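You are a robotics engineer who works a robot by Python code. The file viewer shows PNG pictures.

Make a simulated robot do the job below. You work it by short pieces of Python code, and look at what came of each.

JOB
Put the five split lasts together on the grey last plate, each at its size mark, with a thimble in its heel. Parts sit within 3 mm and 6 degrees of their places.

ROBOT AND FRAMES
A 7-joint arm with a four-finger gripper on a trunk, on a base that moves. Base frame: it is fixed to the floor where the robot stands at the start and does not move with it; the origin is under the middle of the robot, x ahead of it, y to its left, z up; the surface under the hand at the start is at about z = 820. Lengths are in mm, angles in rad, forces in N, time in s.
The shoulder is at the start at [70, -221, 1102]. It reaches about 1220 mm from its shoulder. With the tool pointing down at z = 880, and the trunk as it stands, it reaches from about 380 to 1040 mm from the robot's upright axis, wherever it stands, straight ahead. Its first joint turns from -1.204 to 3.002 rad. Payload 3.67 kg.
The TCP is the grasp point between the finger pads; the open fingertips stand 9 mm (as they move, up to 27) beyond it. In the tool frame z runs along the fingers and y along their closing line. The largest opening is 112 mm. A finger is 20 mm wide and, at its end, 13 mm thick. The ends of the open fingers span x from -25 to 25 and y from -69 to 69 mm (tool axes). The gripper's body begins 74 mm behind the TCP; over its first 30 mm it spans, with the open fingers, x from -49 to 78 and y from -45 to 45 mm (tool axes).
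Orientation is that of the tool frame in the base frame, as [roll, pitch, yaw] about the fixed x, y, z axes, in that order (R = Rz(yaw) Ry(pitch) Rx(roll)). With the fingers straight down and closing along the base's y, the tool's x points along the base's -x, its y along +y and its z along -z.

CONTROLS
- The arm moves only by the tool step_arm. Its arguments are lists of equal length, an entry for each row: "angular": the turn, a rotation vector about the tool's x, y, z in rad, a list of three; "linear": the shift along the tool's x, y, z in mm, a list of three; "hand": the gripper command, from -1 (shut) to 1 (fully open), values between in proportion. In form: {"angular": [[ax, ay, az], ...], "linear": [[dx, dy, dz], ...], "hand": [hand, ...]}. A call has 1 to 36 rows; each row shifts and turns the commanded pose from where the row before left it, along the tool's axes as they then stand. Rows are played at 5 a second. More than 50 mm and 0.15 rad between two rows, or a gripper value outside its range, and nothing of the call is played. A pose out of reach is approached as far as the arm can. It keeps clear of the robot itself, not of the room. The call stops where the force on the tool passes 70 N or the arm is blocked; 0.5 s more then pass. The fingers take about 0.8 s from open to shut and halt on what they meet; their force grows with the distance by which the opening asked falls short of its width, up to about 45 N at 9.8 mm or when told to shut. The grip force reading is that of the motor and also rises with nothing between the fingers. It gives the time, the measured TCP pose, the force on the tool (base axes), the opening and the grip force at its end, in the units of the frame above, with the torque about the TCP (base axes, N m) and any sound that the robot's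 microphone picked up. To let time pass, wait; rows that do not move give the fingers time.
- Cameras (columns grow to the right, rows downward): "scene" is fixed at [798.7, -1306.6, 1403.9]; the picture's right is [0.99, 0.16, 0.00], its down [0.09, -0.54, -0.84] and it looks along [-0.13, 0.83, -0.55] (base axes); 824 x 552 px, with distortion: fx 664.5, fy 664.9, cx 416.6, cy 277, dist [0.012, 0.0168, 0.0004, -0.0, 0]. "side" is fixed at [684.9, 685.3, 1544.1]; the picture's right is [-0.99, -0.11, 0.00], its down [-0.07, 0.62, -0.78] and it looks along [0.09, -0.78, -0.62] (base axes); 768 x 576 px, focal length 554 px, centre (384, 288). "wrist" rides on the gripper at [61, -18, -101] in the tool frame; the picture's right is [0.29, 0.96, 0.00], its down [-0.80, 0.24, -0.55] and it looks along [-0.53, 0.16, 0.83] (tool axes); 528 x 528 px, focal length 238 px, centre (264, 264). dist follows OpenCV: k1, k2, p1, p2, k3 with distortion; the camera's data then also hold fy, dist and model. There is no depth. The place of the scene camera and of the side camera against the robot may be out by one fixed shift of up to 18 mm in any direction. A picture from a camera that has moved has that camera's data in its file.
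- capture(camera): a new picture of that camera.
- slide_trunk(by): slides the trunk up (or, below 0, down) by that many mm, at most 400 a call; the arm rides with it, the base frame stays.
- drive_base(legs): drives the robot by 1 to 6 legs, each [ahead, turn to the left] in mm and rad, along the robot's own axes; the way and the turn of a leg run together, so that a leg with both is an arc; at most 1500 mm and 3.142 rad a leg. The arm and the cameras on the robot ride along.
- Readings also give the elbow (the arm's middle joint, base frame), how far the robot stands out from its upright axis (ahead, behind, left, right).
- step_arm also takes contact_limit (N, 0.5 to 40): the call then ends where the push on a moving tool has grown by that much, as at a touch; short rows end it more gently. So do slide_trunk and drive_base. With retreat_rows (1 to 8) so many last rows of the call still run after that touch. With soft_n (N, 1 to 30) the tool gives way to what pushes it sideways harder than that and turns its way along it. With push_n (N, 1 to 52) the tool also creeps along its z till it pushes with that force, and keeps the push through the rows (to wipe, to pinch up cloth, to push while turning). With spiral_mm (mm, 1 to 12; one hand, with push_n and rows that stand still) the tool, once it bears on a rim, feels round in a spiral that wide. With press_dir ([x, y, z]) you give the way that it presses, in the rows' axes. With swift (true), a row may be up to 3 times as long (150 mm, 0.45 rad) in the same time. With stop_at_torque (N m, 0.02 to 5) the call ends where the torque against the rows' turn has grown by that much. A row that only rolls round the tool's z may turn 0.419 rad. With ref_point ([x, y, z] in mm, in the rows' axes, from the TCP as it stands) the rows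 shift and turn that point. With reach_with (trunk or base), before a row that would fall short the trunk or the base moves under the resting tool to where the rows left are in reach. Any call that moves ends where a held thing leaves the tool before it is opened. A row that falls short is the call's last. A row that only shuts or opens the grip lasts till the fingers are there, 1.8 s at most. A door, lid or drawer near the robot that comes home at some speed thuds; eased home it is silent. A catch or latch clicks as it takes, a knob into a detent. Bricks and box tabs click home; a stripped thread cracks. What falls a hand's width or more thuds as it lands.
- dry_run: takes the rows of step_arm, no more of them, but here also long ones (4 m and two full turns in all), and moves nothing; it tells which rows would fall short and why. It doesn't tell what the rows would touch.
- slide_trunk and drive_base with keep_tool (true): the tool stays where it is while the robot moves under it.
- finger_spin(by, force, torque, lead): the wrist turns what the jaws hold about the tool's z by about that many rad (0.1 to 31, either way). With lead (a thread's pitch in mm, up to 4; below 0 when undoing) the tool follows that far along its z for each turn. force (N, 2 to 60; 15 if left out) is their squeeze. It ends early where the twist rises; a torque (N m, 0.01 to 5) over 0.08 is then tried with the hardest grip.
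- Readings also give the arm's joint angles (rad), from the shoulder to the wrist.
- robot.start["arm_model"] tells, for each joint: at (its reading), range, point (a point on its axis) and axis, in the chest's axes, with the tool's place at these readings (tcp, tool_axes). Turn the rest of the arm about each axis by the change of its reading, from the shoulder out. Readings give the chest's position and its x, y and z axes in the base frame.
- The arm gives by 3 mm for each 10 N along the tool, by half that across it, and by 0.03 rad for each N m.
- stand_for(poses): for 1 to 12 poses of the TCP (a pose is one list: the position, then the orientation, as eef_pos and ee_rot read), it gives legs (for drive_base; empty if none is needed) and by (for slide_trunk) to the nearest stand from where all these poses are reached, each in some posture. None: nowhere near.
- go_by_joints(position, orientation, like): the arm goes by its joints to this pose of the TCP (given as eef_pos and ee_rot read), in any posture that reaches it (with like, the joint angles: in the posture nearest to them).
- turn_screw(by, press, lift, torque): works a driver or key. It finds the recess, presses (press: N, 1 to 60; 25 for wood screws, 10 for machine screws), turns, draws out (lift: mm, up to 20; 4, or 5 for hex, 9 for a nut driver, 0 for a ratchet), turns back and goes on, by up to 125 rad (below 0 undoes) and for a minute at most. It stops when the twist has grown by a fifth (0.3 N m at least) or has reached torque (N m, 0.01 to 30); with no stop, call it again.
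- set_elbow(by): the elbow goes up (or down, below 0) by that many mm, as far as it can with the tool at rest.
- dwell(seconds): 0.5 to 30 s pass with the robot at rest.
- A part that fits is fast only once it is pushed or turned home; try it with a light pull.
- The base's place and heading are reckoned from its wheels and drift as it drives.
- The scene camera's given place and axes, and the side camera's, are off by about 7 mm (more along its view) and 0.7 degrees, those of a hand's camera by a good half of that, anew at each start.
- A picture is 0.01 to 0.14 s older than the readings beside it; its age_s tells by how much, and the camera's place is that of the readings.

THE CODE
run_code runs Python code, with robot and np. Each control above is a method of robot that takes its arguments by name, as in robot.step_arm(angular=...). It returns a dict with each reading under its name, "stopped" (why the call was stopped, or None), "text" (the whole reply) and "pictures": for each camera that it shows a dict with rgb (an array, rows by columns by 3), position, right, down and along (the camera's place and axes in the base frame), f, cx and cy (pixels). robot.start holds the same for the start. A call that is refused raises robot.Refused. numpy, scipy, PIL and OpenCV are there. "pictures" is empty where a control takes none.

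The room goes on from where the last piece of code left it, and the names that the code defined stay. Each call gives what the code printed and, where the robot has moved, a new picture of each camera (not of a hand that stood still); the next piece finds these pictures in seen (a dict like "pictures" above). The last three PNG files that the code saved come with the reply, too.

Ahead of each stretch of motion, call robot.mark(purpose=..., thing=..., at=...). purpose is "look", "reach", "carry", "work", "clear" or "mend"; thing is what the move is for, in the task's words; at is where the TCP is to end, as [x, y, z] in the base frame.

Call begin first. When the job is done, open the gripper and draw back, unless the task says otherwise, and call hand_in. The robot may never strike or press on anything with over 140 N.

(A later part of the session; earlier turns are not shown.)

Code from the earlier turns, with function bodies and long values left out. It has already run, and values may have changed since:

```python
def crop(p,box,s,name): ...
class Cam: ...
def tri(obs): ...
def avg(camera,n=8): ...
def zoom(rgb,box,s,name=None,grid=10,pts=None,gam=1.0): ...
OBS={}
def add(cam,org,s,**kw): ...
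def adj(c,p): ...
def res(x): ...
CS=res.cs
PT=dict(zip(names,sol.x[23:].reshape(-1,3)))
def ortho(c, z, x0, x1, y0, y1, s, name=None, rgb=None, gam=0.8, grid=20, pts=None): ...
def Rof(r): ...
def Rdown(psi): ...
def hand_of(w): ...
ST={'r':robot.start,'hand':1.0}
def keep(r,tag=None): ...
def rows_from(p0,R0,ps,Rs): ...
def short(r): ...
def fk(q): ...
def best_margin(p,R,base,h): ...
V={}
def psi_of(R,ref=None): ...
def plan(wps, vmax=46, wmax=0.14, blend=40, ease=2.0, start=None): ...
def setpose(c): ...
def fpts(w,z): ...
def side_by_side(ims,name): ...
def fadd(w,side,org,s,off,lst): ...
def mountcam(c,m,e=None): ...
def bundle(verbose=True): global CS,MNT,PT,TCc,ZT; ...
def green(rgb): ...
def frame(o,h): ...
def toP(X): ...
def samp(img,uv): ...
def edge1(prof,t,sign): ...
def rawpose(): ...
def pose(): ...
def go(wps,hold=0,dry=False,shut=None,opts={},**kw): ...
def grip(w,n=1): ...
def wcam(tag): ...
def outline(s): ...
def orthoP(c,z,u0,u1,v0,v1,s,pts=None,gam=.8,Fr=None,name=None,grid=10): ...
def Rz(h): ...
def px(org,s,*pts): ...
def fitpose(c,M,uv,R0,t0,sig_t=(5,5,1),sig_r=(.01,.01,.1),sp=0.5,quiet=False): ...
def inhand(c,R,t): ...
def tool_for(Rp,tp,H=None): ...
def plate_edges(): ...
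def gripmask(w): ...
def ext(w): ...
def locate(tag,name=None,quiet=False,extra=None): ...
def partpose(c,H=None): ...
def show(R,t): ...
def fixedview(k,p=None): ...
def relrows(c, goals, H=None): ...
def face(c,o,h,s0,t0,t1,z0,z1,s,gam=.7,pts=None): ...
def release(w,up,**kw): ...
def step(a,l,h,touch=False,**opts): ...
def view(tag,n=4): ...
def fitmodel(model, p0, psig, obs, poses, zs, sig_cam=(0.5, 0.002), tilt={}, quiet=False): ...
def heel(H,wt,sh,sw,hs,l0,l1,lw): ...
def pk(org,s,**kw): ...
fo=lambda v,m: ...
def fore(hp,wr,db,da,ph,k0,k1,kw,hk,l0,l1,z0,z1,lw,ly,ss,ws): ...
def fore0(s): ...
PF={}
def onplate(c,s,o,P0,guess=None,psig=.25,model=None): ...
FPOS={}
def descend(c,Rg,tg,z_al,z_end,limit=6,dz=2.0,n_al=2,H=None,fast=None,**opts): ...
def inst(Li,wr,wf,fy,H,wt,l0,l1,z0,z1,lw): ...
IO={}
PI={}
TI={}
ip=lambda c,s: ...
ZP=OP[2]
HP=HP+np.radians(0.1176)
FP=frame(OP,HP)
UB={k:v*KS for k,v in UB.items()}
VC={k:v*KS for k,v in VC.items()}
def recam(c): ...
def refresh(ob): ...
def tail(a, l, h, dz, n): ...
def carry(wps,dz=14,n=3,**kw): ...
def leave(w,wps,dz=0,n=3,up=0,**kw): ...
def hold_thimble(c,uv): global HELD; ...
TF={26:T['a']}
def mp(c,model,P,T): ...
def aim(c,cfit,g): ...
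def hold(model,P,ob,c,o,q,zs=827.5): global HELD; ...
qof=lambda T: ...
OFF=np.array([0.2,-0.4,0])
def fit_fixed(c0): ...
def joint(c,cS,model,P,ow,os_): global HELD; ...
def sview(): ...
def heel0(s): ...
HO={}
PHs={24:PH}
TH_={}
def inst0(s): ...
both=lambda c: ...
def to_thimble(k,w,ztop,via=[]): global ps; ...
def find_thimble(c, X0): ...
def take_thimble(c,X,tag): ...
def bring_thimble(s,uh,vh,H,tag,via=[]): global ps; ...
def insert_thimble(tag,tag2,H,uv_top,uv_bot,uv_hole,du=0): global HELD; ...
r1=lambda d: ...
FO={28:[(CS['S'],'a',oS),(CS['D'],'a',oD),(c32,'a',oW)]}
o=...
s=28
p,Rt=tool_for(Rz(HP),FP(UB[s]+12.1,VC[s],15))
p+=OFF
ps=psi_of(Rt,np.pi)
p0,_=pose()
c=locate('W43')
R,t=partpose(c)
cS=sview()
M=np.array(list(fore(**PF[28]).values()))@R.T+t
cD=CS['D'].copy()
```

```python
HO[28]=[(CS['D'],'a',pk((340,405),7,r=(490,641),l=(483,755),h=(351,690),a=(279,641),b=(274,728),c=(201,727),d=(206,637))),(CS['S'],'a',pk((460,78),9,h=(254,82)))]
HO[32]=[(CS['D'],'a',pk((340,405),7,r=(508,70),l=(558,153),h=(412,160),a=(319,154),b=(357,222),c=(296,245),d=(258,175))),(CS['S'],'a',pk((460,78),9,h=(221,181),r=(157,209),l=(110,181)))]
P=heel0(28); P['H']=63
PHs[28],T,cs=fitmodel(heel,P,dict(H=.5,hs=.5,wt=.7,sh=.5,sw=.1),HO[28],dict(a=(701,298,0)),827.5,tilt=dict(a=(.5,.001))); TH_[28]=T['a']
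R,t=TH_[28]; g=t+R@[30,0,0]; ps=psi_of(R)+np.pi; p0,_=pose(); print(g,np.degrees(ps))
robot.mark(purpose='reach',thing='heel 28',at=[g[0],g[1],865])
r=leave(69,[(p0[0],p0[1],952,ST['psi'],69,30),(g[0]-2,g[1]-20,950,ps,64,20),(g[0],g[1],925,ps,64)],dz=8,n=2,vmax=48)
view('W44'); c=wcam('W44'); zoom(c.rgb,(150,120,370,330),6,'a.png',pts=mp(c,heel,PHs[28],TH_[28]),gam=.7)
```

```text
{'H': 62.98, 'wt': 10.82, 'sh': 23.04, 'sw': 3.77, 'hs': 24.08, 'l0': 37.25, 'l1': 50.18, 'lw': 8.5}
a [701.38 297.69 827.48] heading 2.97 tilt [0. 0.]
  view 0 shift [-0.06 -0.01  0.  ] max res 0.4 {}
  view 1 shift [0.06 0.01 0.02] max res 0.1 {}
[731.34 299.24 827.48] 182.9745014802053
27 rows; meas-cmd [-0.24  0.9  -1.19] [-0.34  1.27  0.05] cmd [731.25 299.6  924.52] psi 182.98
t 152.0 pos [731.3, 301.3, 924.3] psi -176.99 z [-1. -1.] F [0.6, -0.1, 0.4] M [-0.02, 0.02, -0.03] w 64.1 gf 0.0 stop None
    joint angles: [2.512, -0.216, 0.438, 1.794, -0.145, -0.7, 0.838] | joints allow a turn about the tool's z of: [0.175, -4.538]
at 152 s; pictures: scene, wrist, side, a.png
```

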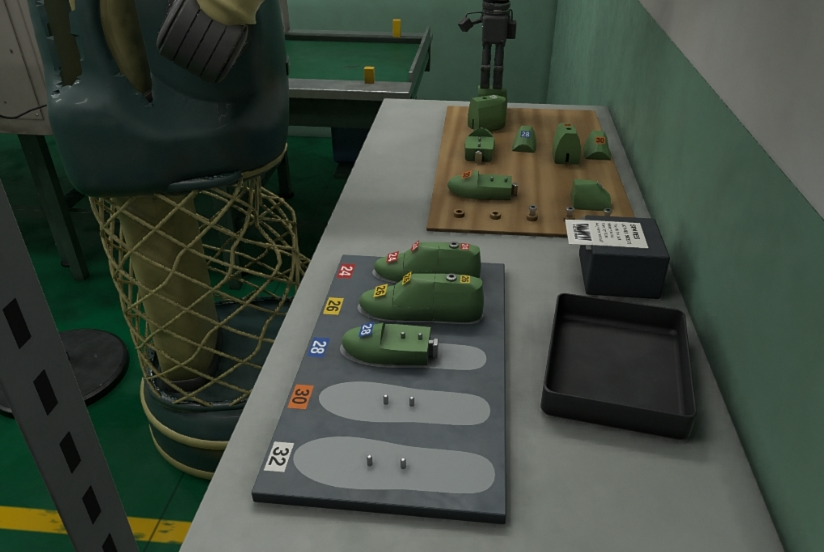

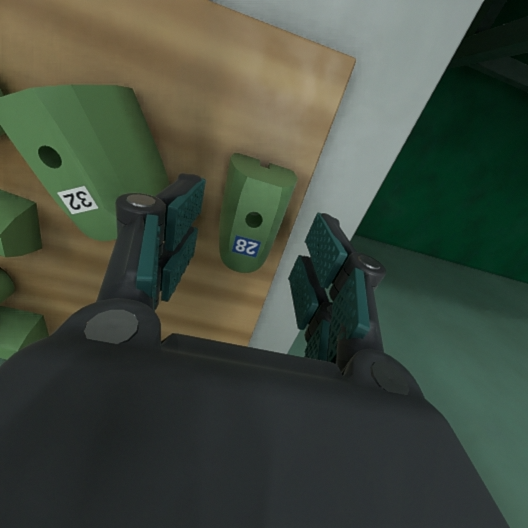

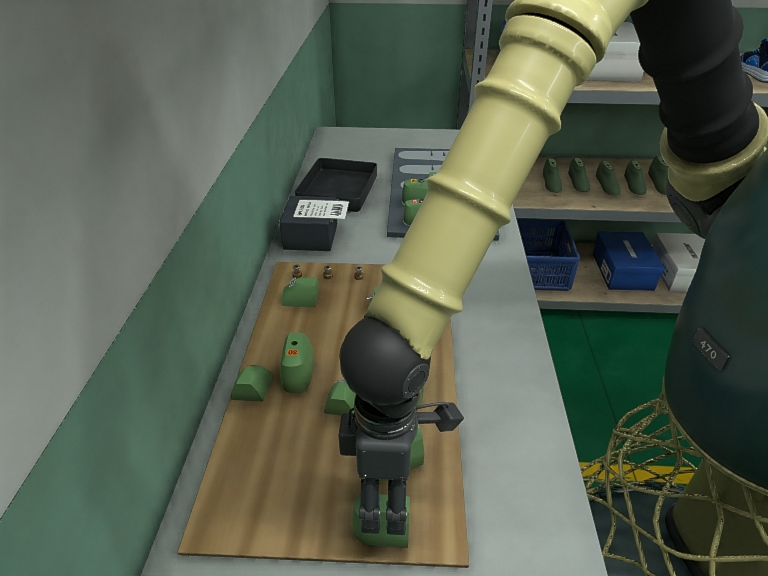

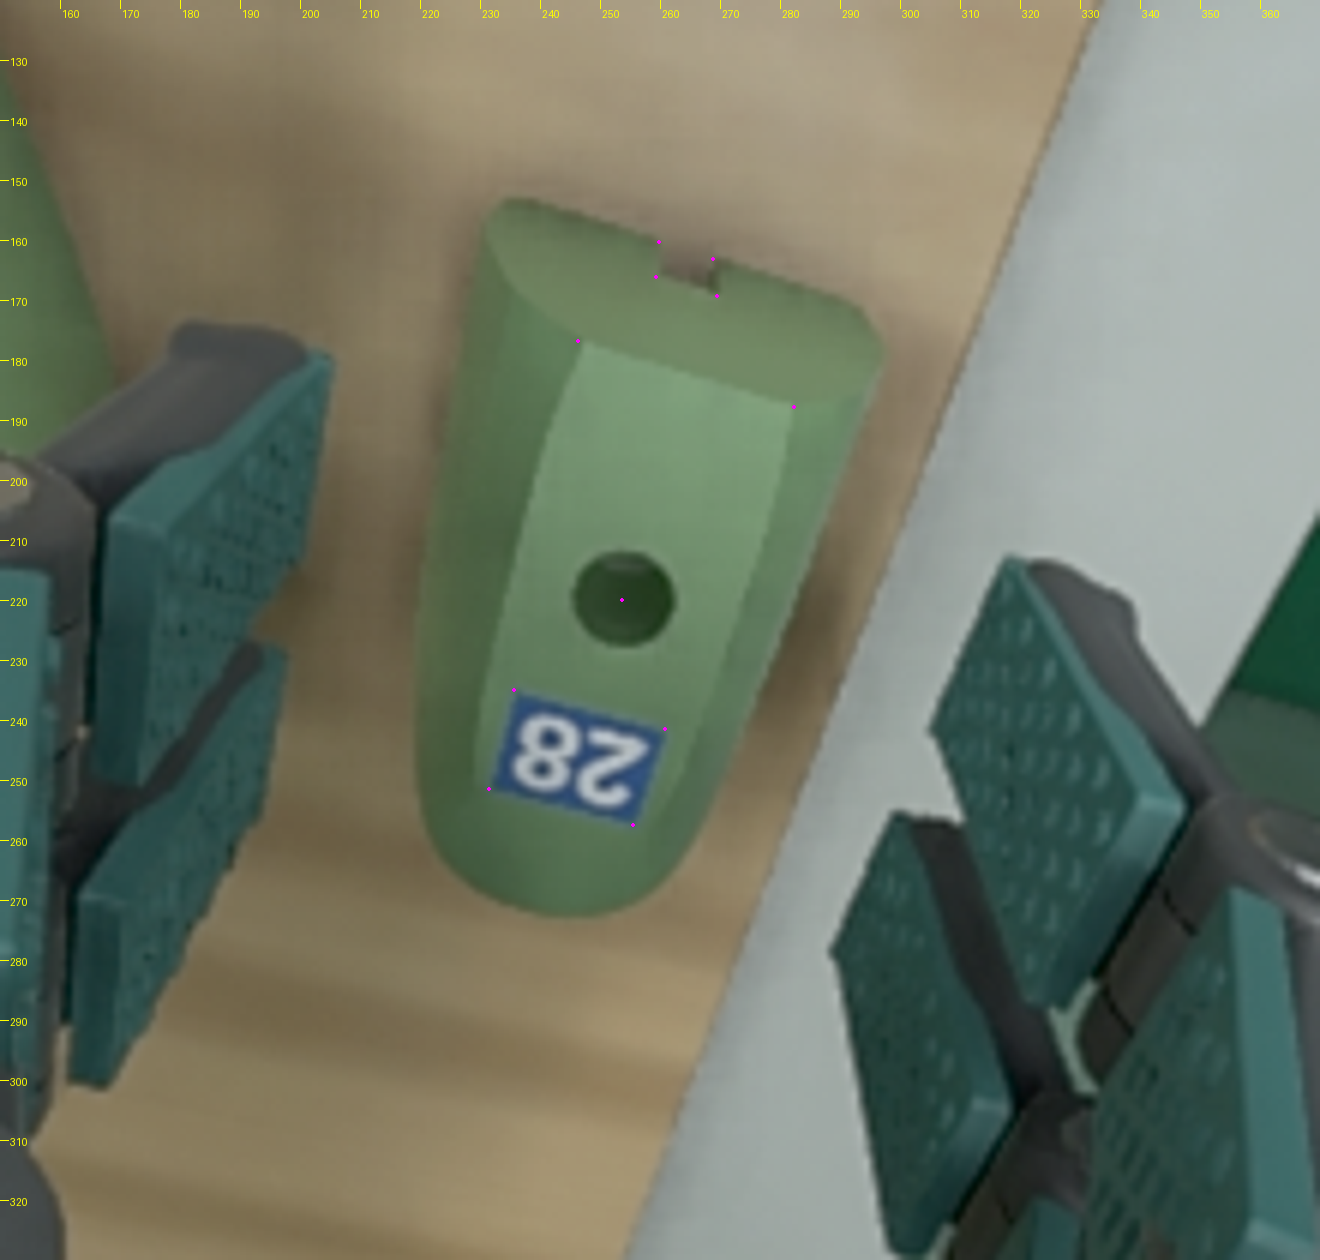

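```python
o=pk((150,120),6,sr=(660,241),sl=(714,258),ur=(659,276),ul=(717,293),r=(582,341),l=(791,405),h=(625,599),a=(515,690),b=(666,728),c=(634,825),d=(490,789))
HO[28].append((c,'a',o))
PHs[28],T,cs=fitmodel(heel,PHs[28],dict(H=.5,hs=.5,wt=.7,sh=1,sw=.1),HO[28],dict(a=qof(TH_[28])),827.5,tilt=dict(a=(.5,.001))); TH_[28]=T['a']; cf=cs[-1]
P=heel0(32); P['H']=71.3
PHs[32],T,_=fitmodel(heel,P,dict(H=.5,hs=.5,wt=.7,sh=.5,sw=.1),HO[32],dict(a=(700,175,.5)),827.5,tilt=dict(a=(.5,.001))); TH_[32]=T['a']
zoom(c.rgb,(0,60,220,270),6,'a.png',pts=mp(cf,heel,PHs[32],TH_[32]),gam=.7)
print('knuckle',[TCc.onz([117,205],z).round(1) for z in (-5,-10,-15)])
print('heel32 side',[cf.onz(u,850).round(1) for u in ([150,130],[167,180])],[cf.onz(u,880).round(1) for u in ([113,240],)])
```

```text
{'H': 62.99, 'wt': 10.55, 'sh': 22.62, 'sw': 3.73, 'hs': 24.04, 'l0': 37.3, 'l1': 50.32, 'lw': 8.49}
a [701.3  297.7  827.46] heading 3.06 tilt [ 0. -0.]
  view 0 shift [-0.08  0.04 -0.03] max res 0.4 {}
  view 1 shift [0.03 0.01 0.02] max res 0.0 {}
  view 2 shift [ 0.05 -0.04  0.05] max res 0.3 {}
{'H': 71.32, 'wt': 11.36, 'sh': 26.07, 'sw': 3.77, 'hs': 27.08, 'l0': 43.29, 'l1': 56.35, 'lw': 8.97}
a [701.82 175.28 827.52] heading 31.67 tilt [0. 0.]
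  view 0 shift [ 0.19  0.02 -0.01] max res 0.3 {}
  view 1 shift [-0.19 -0.02 -0.01] max res 0.9 {'r': [-0.9, -0.1]}
knuckle [array([ 11.4, -63.3,  -5. ]), array([ 14. , -60.8, -10. ]), array([ 16.6, -58.2, -15. ])]
heel32 side [array([704.6, 218.2, 850. ]), array([733.6, 232.8, 850. ])] [array([777.6, 210.5, 880. ])]
at 152 s; pictures: a.png
```

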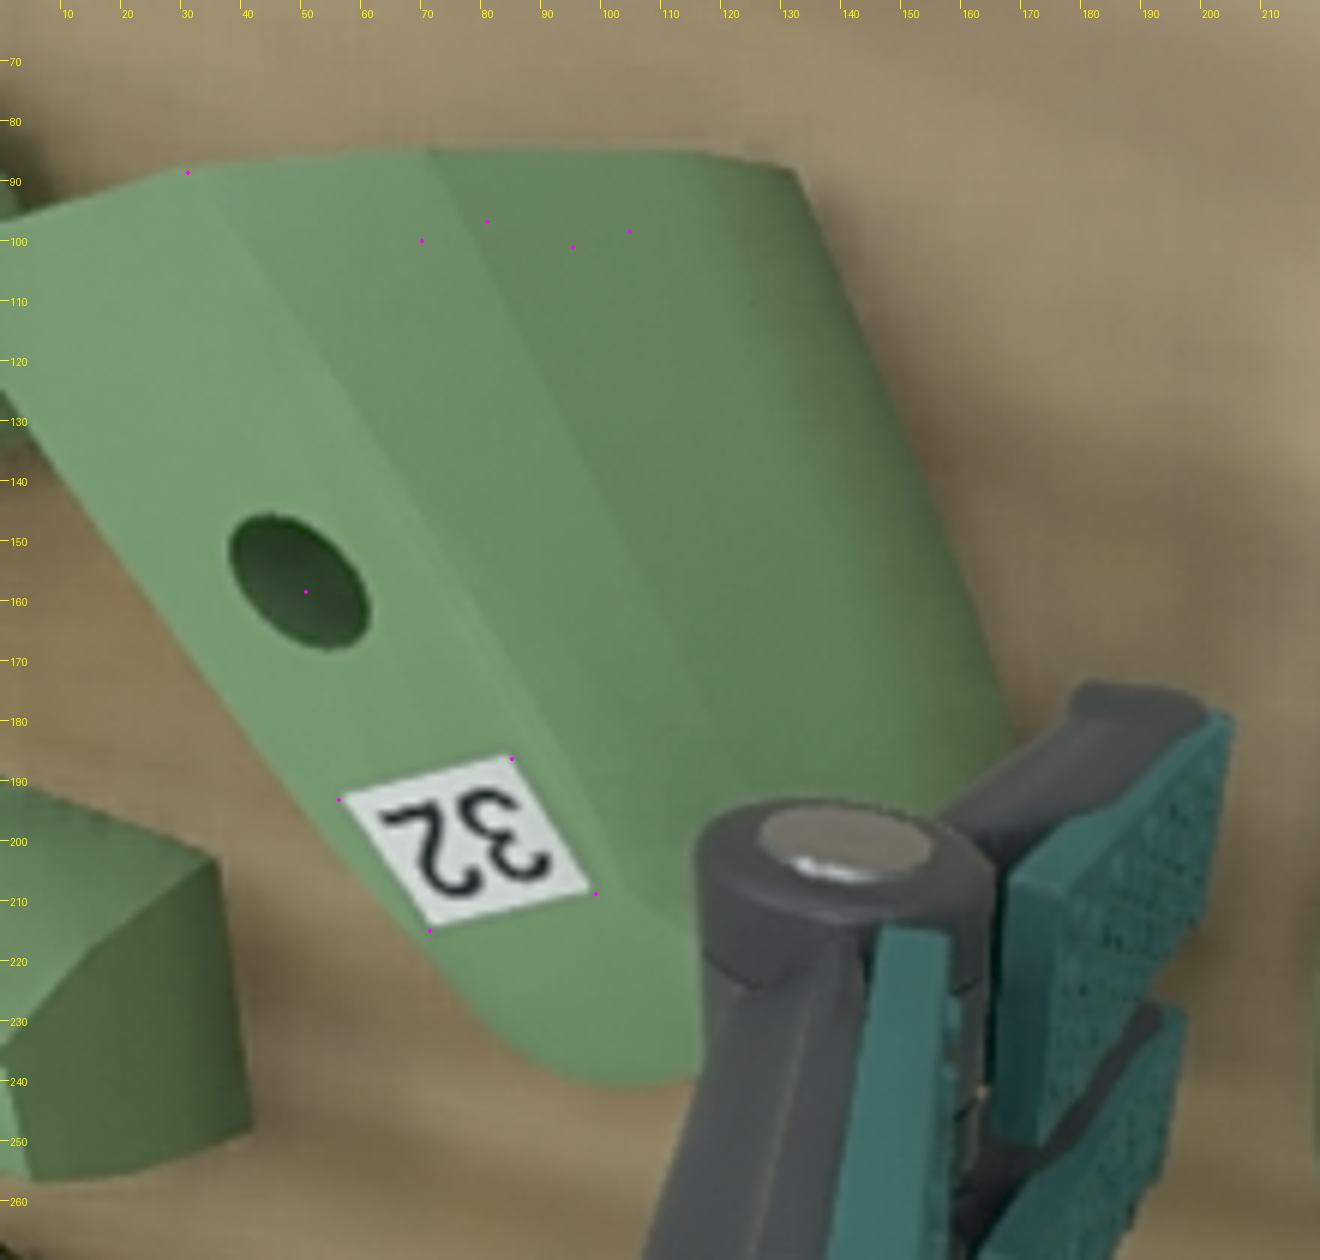

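```python
HO[32].append((c,'a',pk((0,60),6,l=(185,166),h=(300,581),a=(342,794),b=(507,754),c=(593,888),d=(434,926))))
oi28_W44=pk((0,60),6,rr=(217,857),rl=(254,1128))
R,t=TH_[28]; g=aim(c,cf,t+R@[30,0,0]); ps=psi_of(R)+np.pi
r=go([(g[0],g[1],905,ps,64,5),(g[0],g[1],865,ps,64)],vmax=11,ease=1,shut=0,opts=dict(contact_limit=6))
view('W45'); c=wcam('W45'); zoom(c.rgb,(160,150,340,350),7,'a.png',pts=mp(c,heel,PHs[28],TH_[28]),gam=.6)
```

```text
8 rows; meas-cmd [ 0.4  0.4 -2.4] [ 1.28  2.22 -1.9 ] cmd [731.37 299.51 864.04] psi 183.02
t 155.8 pos [731.0, 300.0, 862.1] psi -177.04 z [-2.  1.] F [-0.2, -0.4, 1.2] M [0.03, 0.01, -0.03] w 49.1 gf 45.0 stop None
    joint angles: [2.429, -0.251, 0.407, 1.798, -0.145, -0.606, 0.838] | joints allow a turn about the tool's z of: [0.0, -4.538]
at 156 s; pictures: scene, wrist, side, a.png
```

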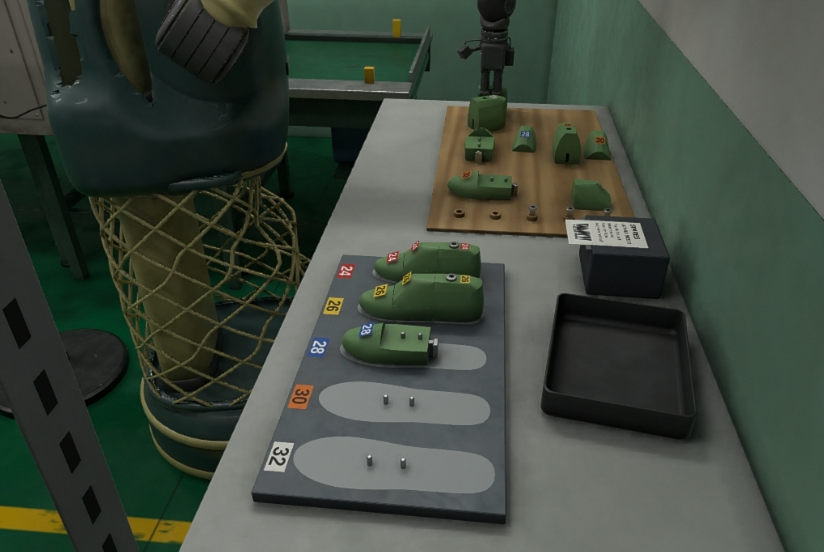

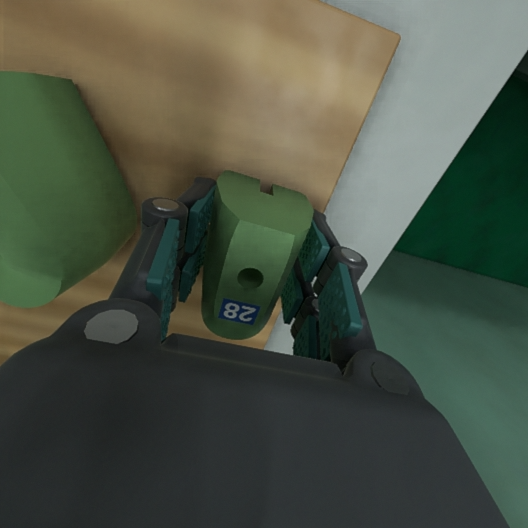

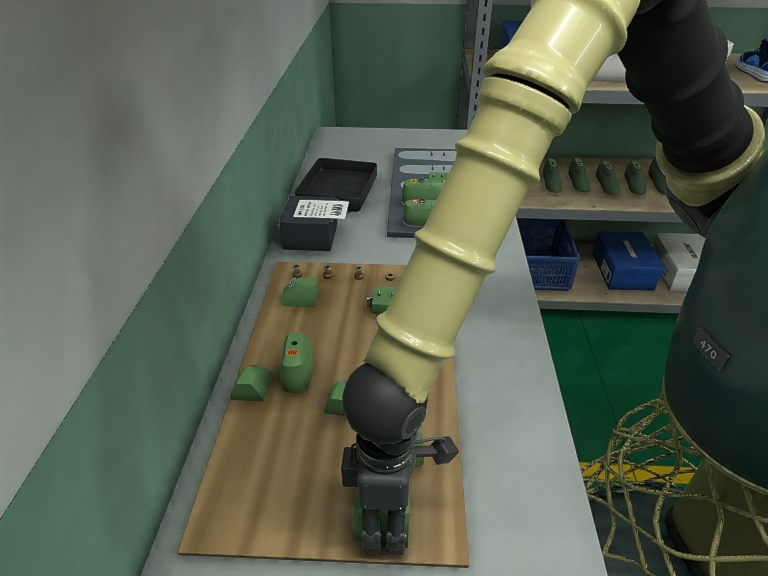

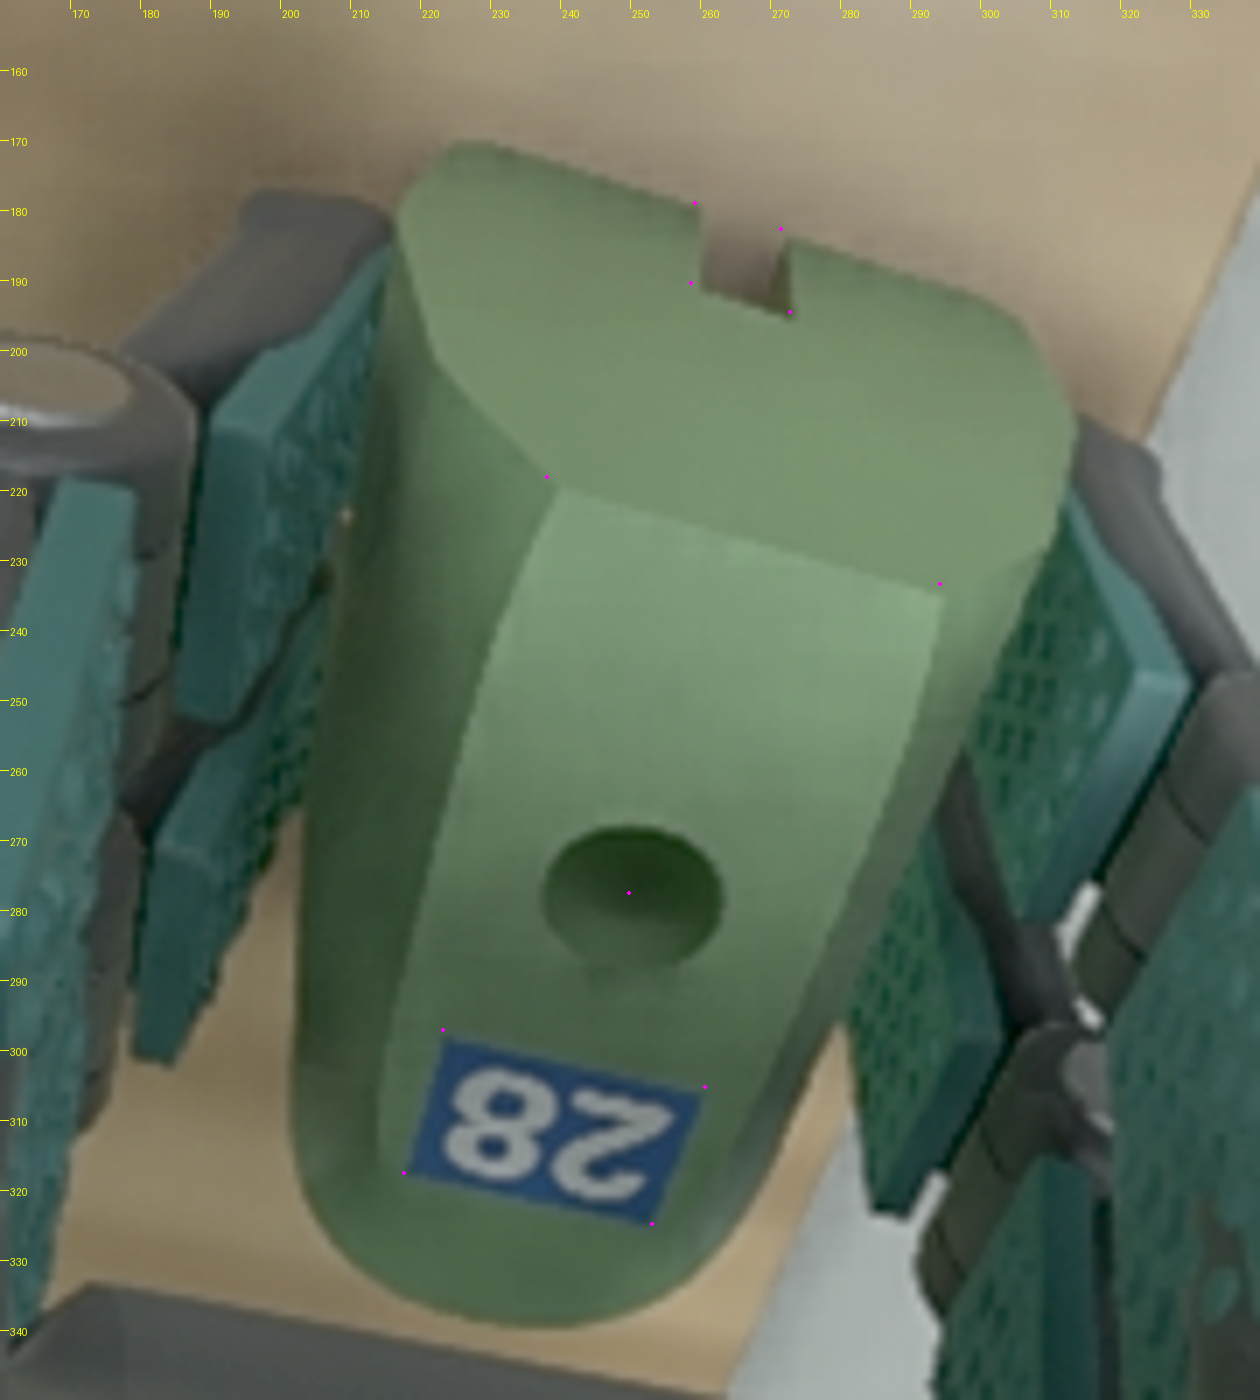

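```python
o=pk((160,150),7,sr=(699,208),sl=(788,236),ur=(699,290),ul=(796,321),r=(559,487),l=(944,595),h=(632,900),a=(446,1037),b=(707,1091),c=(654,1226),d=(407,1177))
PHs[28]=hold(heel,PHs[28],HO[28],c,o,qof(TH_[28]))
s=28; uf,vf=toP(FPOS[s][1]); p,Rt=tool_for(Rz(HP),FP(uf+1.0,vf,25.3+5.5)); p+=OFF; ps=psi_of(Rt,np.pi); p0,_=pose(); print(p,np.degrees(ps))
robot.mark(purpose='carry',thing='heel 28',at=[p[0],p[1],p[2]-31])
r=carry([(p0[0],p0[1],p0[2]+14,ST['psi'],0,3),(p0[0],p0[1]+2,958,ST['psi'],0,25),(p[0]+1,p[1]+4,954,ps,0,20),(p[0],p[1],p[2],ps,0)],dz=10,n=3,vmax=48)
view('W46'); c=locate('W46'); R,t=partpose(c); show(R,t); cS=sview()
M=np.array(list(heel(**PHs[28]).values()))@R.T+t; Mf=np.array(list(fore(**PF[28]).values()))@FPOS[28][0].T+FP(uf,vf,0)
zoom(c.rgb,(215,60,335,215),9,'a.png',pts=c.proj(np.vstack([M,Mf])),gam=.7)
zoom(cS.rgb,(390,280,500,375),10,'b.png',pts=cS.proj(np.vstack([M,Mf])),gam=.7)
```

```text
{'H': 62.9, 'wt': 10.4, 'sh': 22.7, 'sw': 3.7, 'hs': 24.1, 'l0': 37.3, 'l1': 50.3, 'lw': 8.5}
held [29.98  0.08 35.2 ] [0.05 0.07 0.33] z 827.4 res 0.3
[ 750.32 -650.77  901.2 ] 183.5461031256446
28 rows; meas-cmd [ 1.4  -1.19  0.23] [ 0.11  2.22 -2.01] cmd [ 750.88 -651.24  901.3 ] psi 183.50
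t 161.9 pos [751.1, -651.4, 901.0] psi -176.59 z [-2.  0.] F [-0.6, -0.2, -1.5] M [0.03, 0.04, 0.0] w 49.1 gf 44.8 stop None
    joint angles: [2.759, 0.609, -0.927, 1.756, -0.033, -0.682, -0.789] | joints allow a turn about the tool's z of: [4.712, -2.443]
locate W46 n 67 shift [-0.94  1.33  0.74] rot [ 1.23 -0.16  1.02] mad 0.13
part at plate uv [32.45  0.11] z 31.84 rot deg [ 0.03  0.14 -0.02]
at 162 s; pictures: scene, wrist, side, a.png, b.png
```

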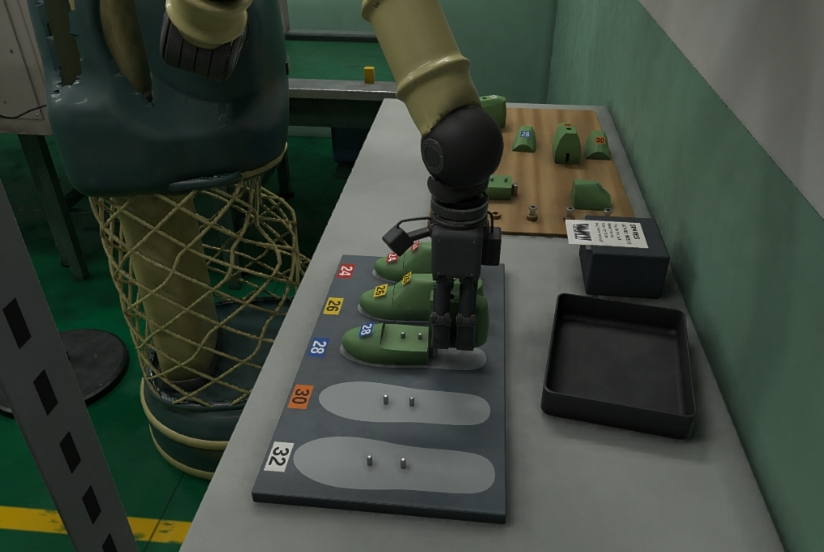

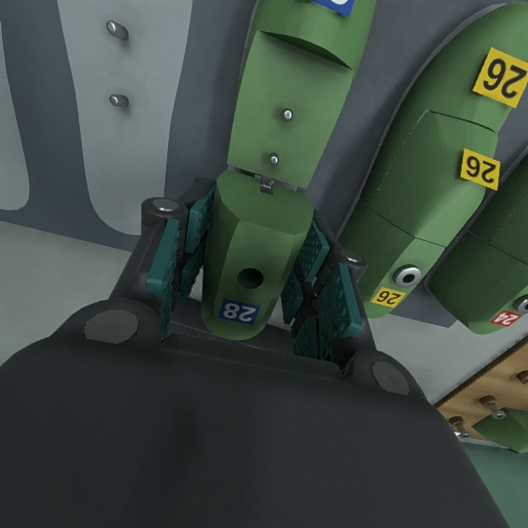

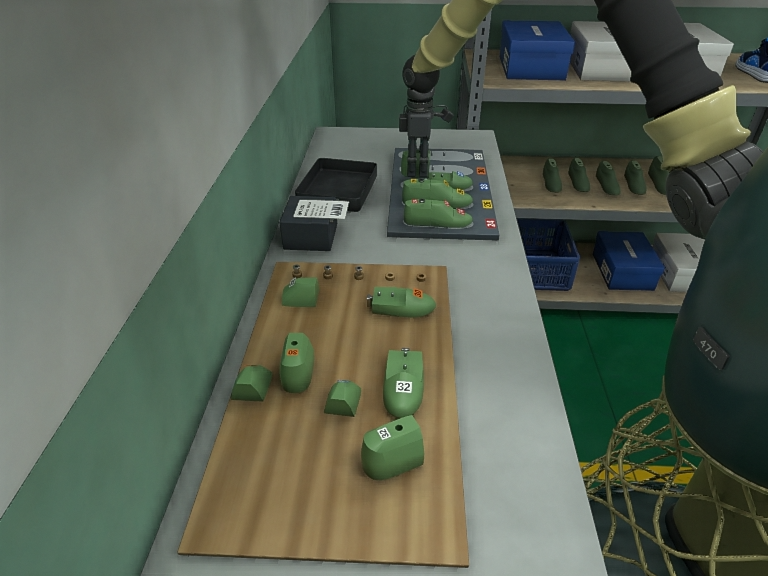

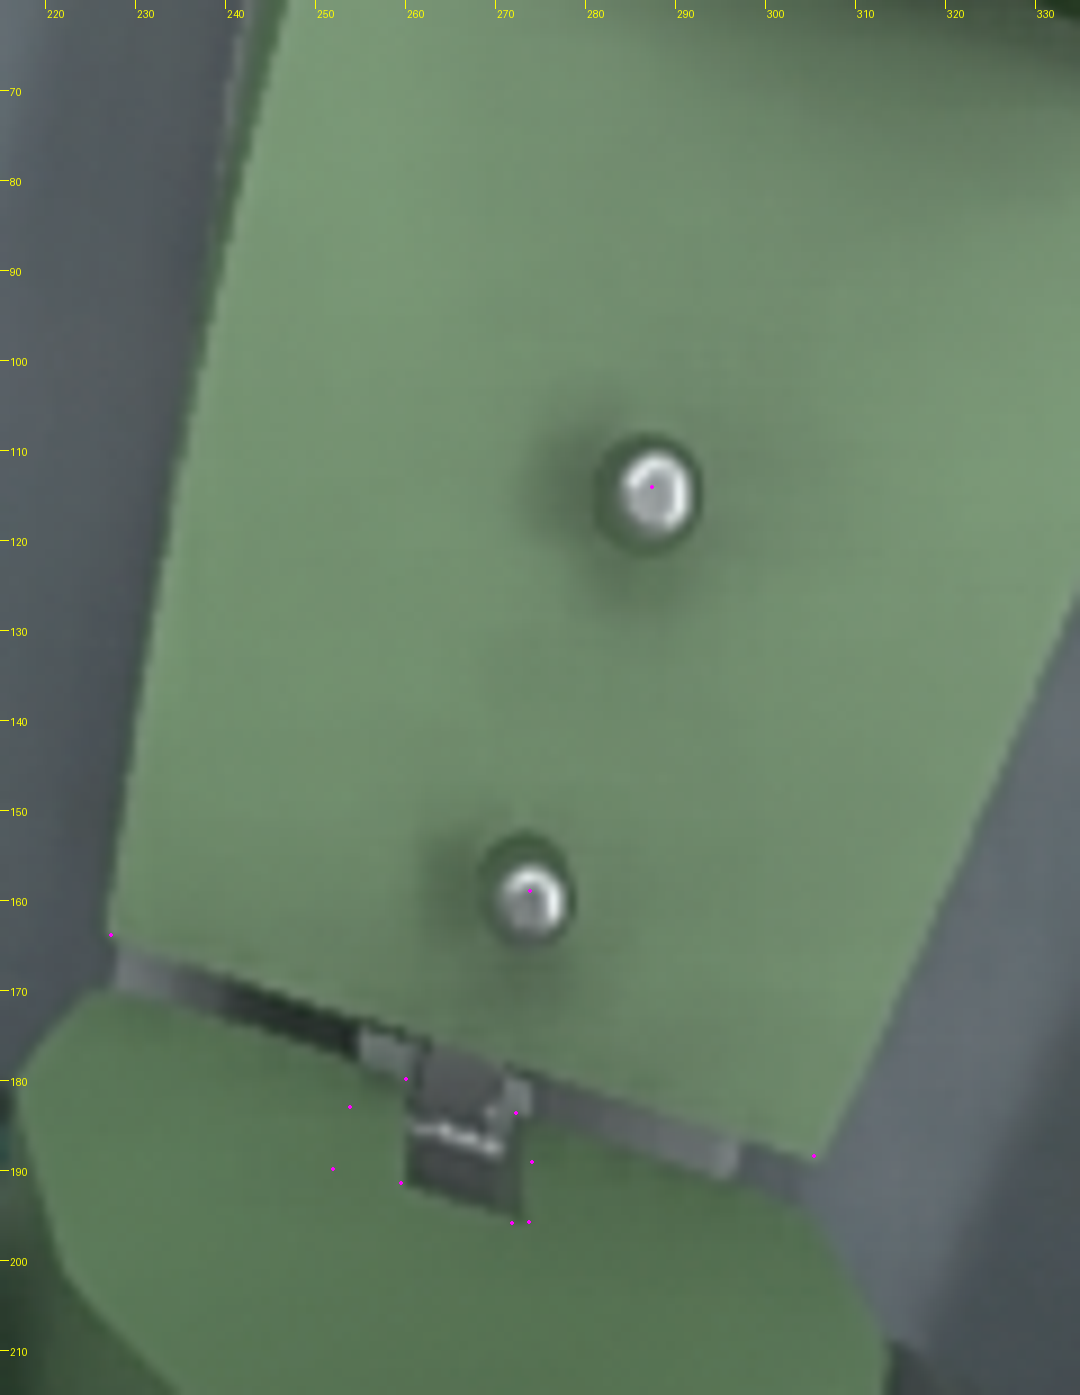

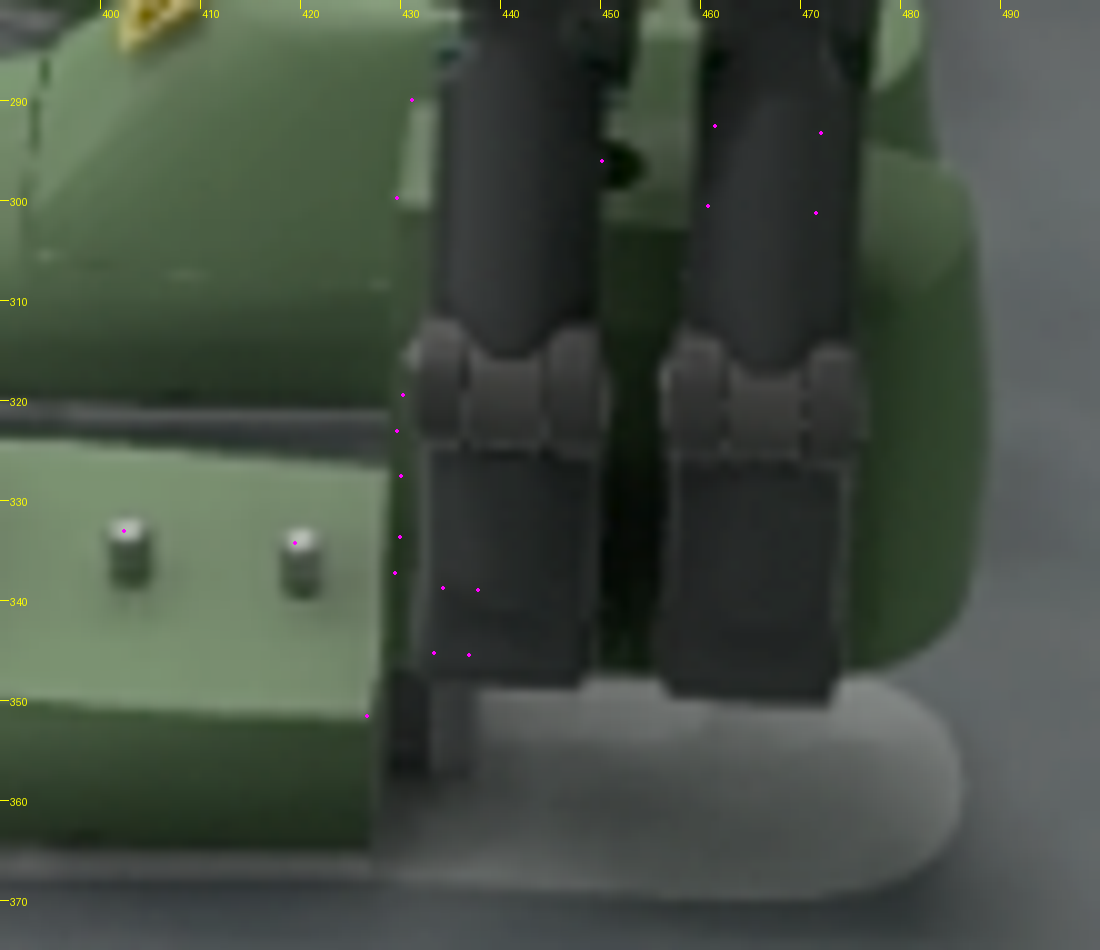

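```python
o=pk((215,60),9,r=(106,941),l=(818,1162),pb=(532,902),pa=(657,493))
Rg,tg=onplate(c,28,o,PF[28]); FPOS[28]=(Rz(psi_of(Rg)),np.array([tg[0],tg[1],ZP])); Rg,tg=FPOS[28]
r=descend(c,Rg,tg+Rg@[0.8,0,0],25.3+3.5,-3,fast=(18,3,4))
view('W47'); c=wcam('W47'); cS=sview()
side_by_side([zoom(c.rgb,(190,90,350,300),4,gam=.7),zoom(cS.rgb,(390,280,500,375),8,gam=.7)],'a.png')
```

```text
{'hp': 25.34, 'wr': 24.82, 'db': 11.34, 'da': 33.47, 'ph': 7.28, 'k0': 7.0, 'k1': 11.48, 'kw': 6.66, 'hk': 21.52, 'l0': 88.5, 'l1': 71.04, 'z0': 31.05, 'z1': 36.21, 'lw': 12.11, 'ly': -0.03, 'ss': 58.17, 'ws': 25.34}
p [ 719.53 -651.85  835.19] heading 3.16 tilt [0. 0.]
  view 0 shift [-0. -0. -0.] max res 0.5 {}
part at plate uv [31.21  0.67] z 0.03 rot deg [-0.    0.   -0.05]
correction [-0.48  0.53 -3.04] [-0.02 -0.15 -0.03]
15 rows; meas-cmd [0.49 0.93 4.65] [ 1.34  2.72 -0.1 ] cmd [ 750.82 -649.83  871.17] psi 183.46
t 165.5 pos [750.9, -649.8, 870.1] psi -176.59 z [-2.  0.] F [-0.9, -0.1, -0.2] M [-0.05, -0.01, 0.02] w 49.1 gf 44.4 stop stopped in row 15: the force on the tool changed by as much as was asked; the commanded pose now lies on the row's line, as far along as the tool got
    joint angles: [2.728, 0.644, -0.909, 1.759, -0.037, -0.635, -0.785] | joints allow a turn about the tool's z of: [4.712, -2.618] | stopped in row 15: the force on the tool changed by as much as was asked; the commanded pose now lies on the row's line, as far along as the tool got
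height over seat by readings 1.6
at 166 s; pictures: scene, wrist, side, a.png
```

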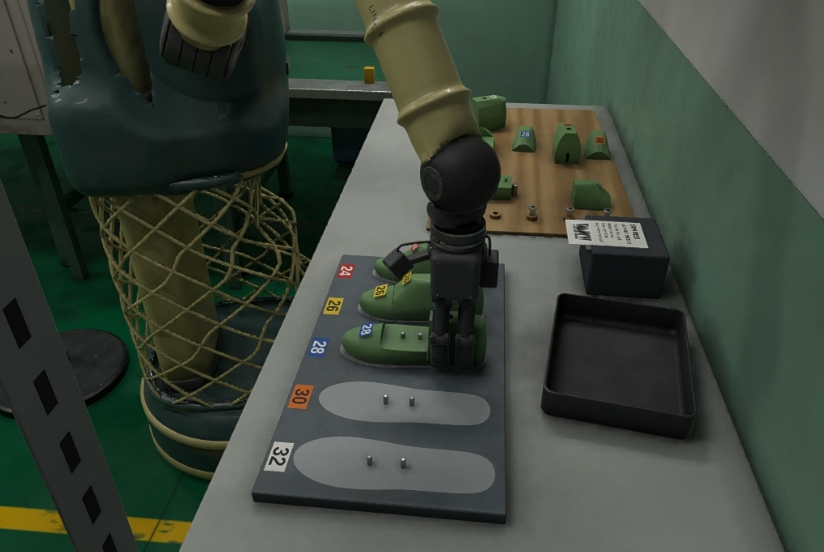

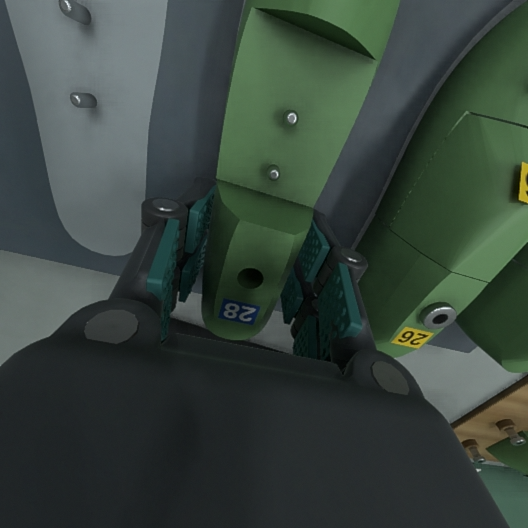

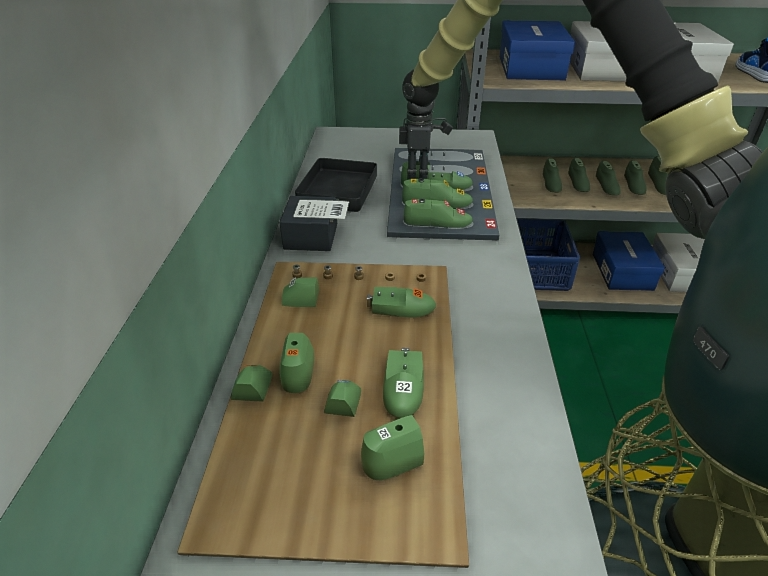

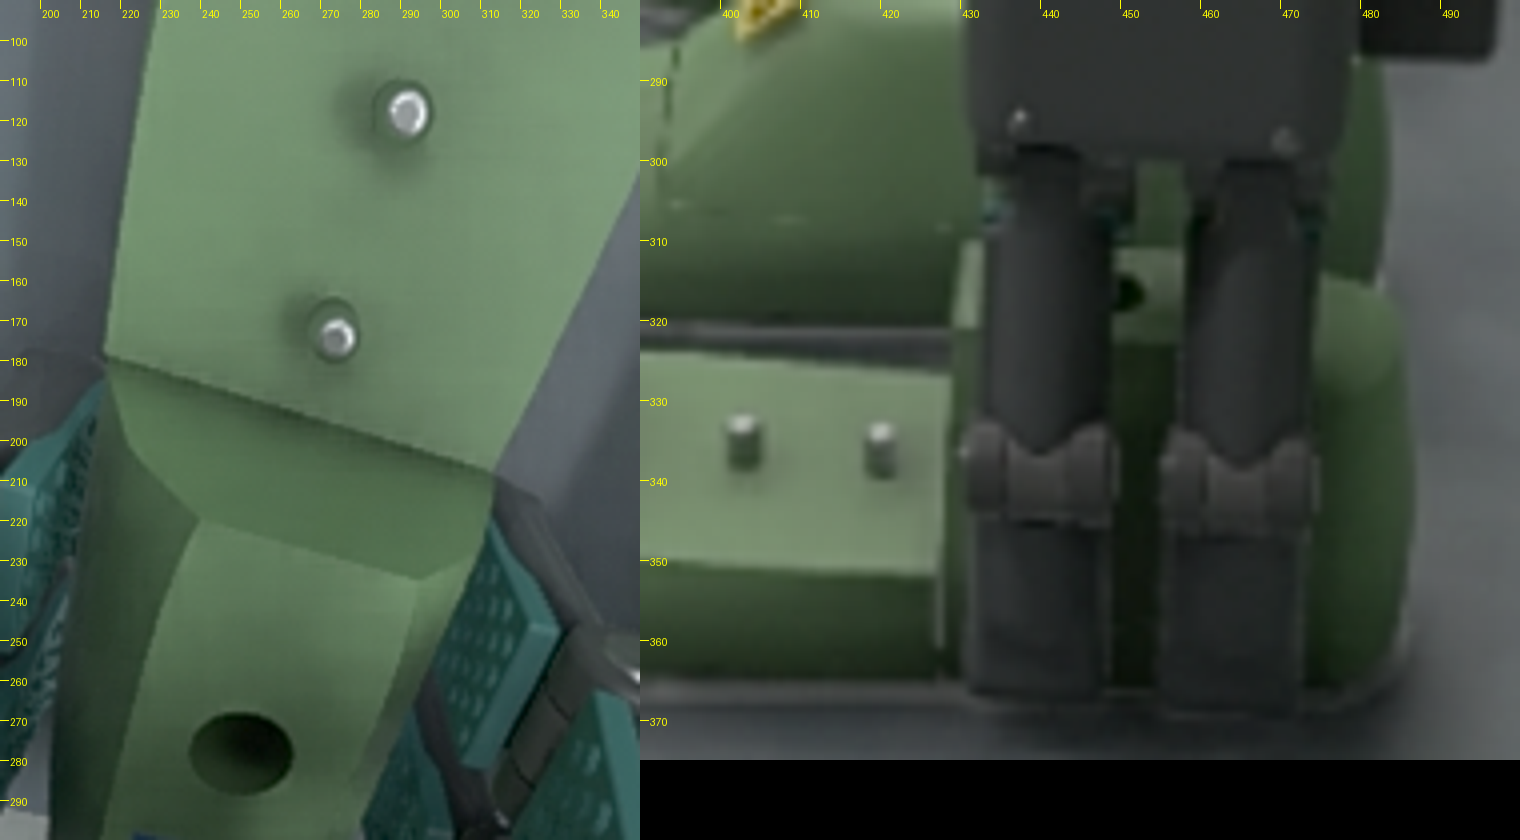

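```python
oS=pk((460,78),9,fl=(467,655),fr=(674,671),tl=(550,428),tr=(638,430),a=(635,539),b=(541,534),c=(550,475),d=(637,479))
oD={**pk((180,100),2.5,rr=(360,783),rl=(436,791)),'tl':OBS['i28tr']['D'],'tr':OBS['i28tl']['D']}
IO[28]=[(CS['S'],'a',oS),(CS['D'],'a',oD),(wcam('W44'),'a',pk((0,60),6,rl=(217,857),rr=(254,1128))),(CS['W2'],'a',{'tl':OBS['i28tr']['W2'],'tr':OBS['i28tl']['W2']})]
P=inst0(28); P.update(Li=59,wr=24.5,wf=24,H=37,wt=10.5)
PI[28],T,cs=fitmodel(inst,P,dict(Li=1,wr=.5,wf=.5,fy=.5,H=.7,wt=.5),IO[28],dict(a=(825,120,np.radians(88))),827.5,tilt=dict(a=(.5,.001))); TI[28]=T['a']
R,t=TI[28]; g=t+R@[-30,.3,0]; print(g)
cD=CS['D'].copy(); cD.rgb=avg('side')['rgb']
Fr=frame([0,0,0],0)
E=np.array([[x,y] for x in (-25,25) for y in (-42,-29,29,42)]); F=g[:2]+E@R[:2,:2].T
orthoP(cD,850,680,1060,-60,260,3,pts=F,Fr=Fr,name='a.png',grid=20)
```

```text
{'Li': 58.71, 'wr': 24.29, 'wf': 24.36, 'fy': 0.75, 'H': 37.11, 'wt': 10.9, 'l0': 47.01, 'l1': 35.7, 'z0': 27.83, 'z1': 38.44, 'lw': 10.68}
a [824.23 120.18 827.71] heading 88.61 tilt [-0.  0.]
  view 0 shift [ 0.07 -0.06 -0.15] max res 0.7 {}
  view 1 shift [-0.1   0.18 -0.17] max res 0.3 {}
  view 2 shift [ 0.1  -0.04  0.16] max res 0.2 {}
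  view 3 shift [-0.08 -0.08 -0.04] max res 0.1 {}
[823.2   90.2  827.72]
at 166 s; pictures: a.png
```

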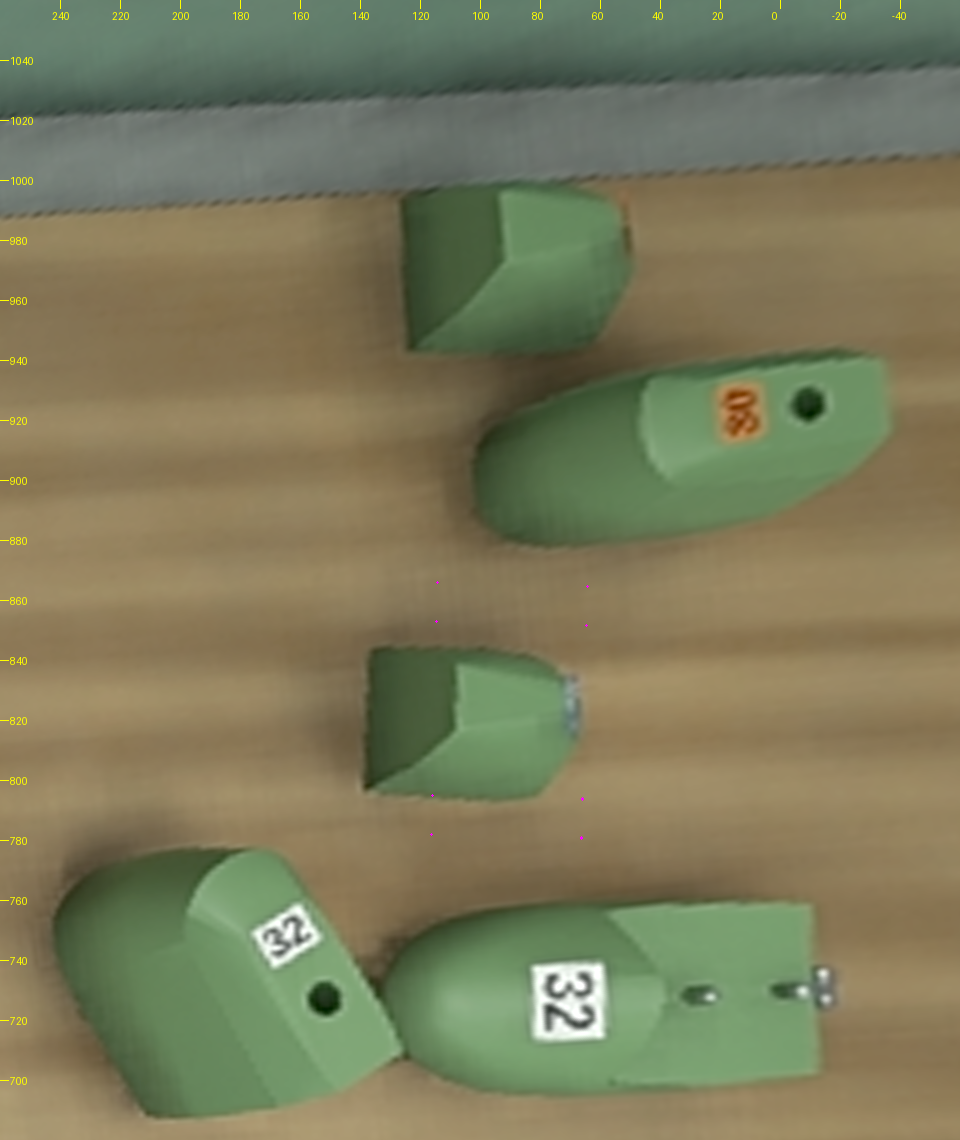

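```python
R,t=TI[28]; g=t+R@[-30,.3,0]; ps=psi_of(R)+np.pi; p0,_=pose()
robot.mark(purpose='reach',thing='instep 28',at=[g[0],g[1],857])
r=leave(60,[(p0[0],p0[1],958,ST['psi'],60,28),(g[0]-2,g[1]-8,952,ps,60,25),(g[0],g[1],901,ps,60)],dz=10,n=2,up=1.5,vmax=48)
view('W48'); c=wcam('W48'); zoom(c.rgb,(170,120,350,300),7,'a.png',pts=ip(c,28),gam=.7)
cS=sview(); zoom(cS.rgb,(330,290,510,380),7,'b.png',gam=.7)
```

```text
24 rows; meas-cmd [-1.08  1.   -0.98] [-0.43  2.14 -0.74] cmd [822.77  90.6  900.61] psi 268.59
t 170.9 pos [821.1, 92.0, 900.4] psi -91.44 z [-3. -1.] F [0.2, -0.8, 0.1] M [0.01, -0.01, -0.02] w 60.5 gf 0.0 stop None
    joint angles: [2.506, -0.037, 0.136, 1.916, -0.093, -0.593, -1.035] | joints allow a turn about the tool's z of: [1.047, -2.793]
at 171 s; pictures: scene, wrist, side, a.png, b.png
```

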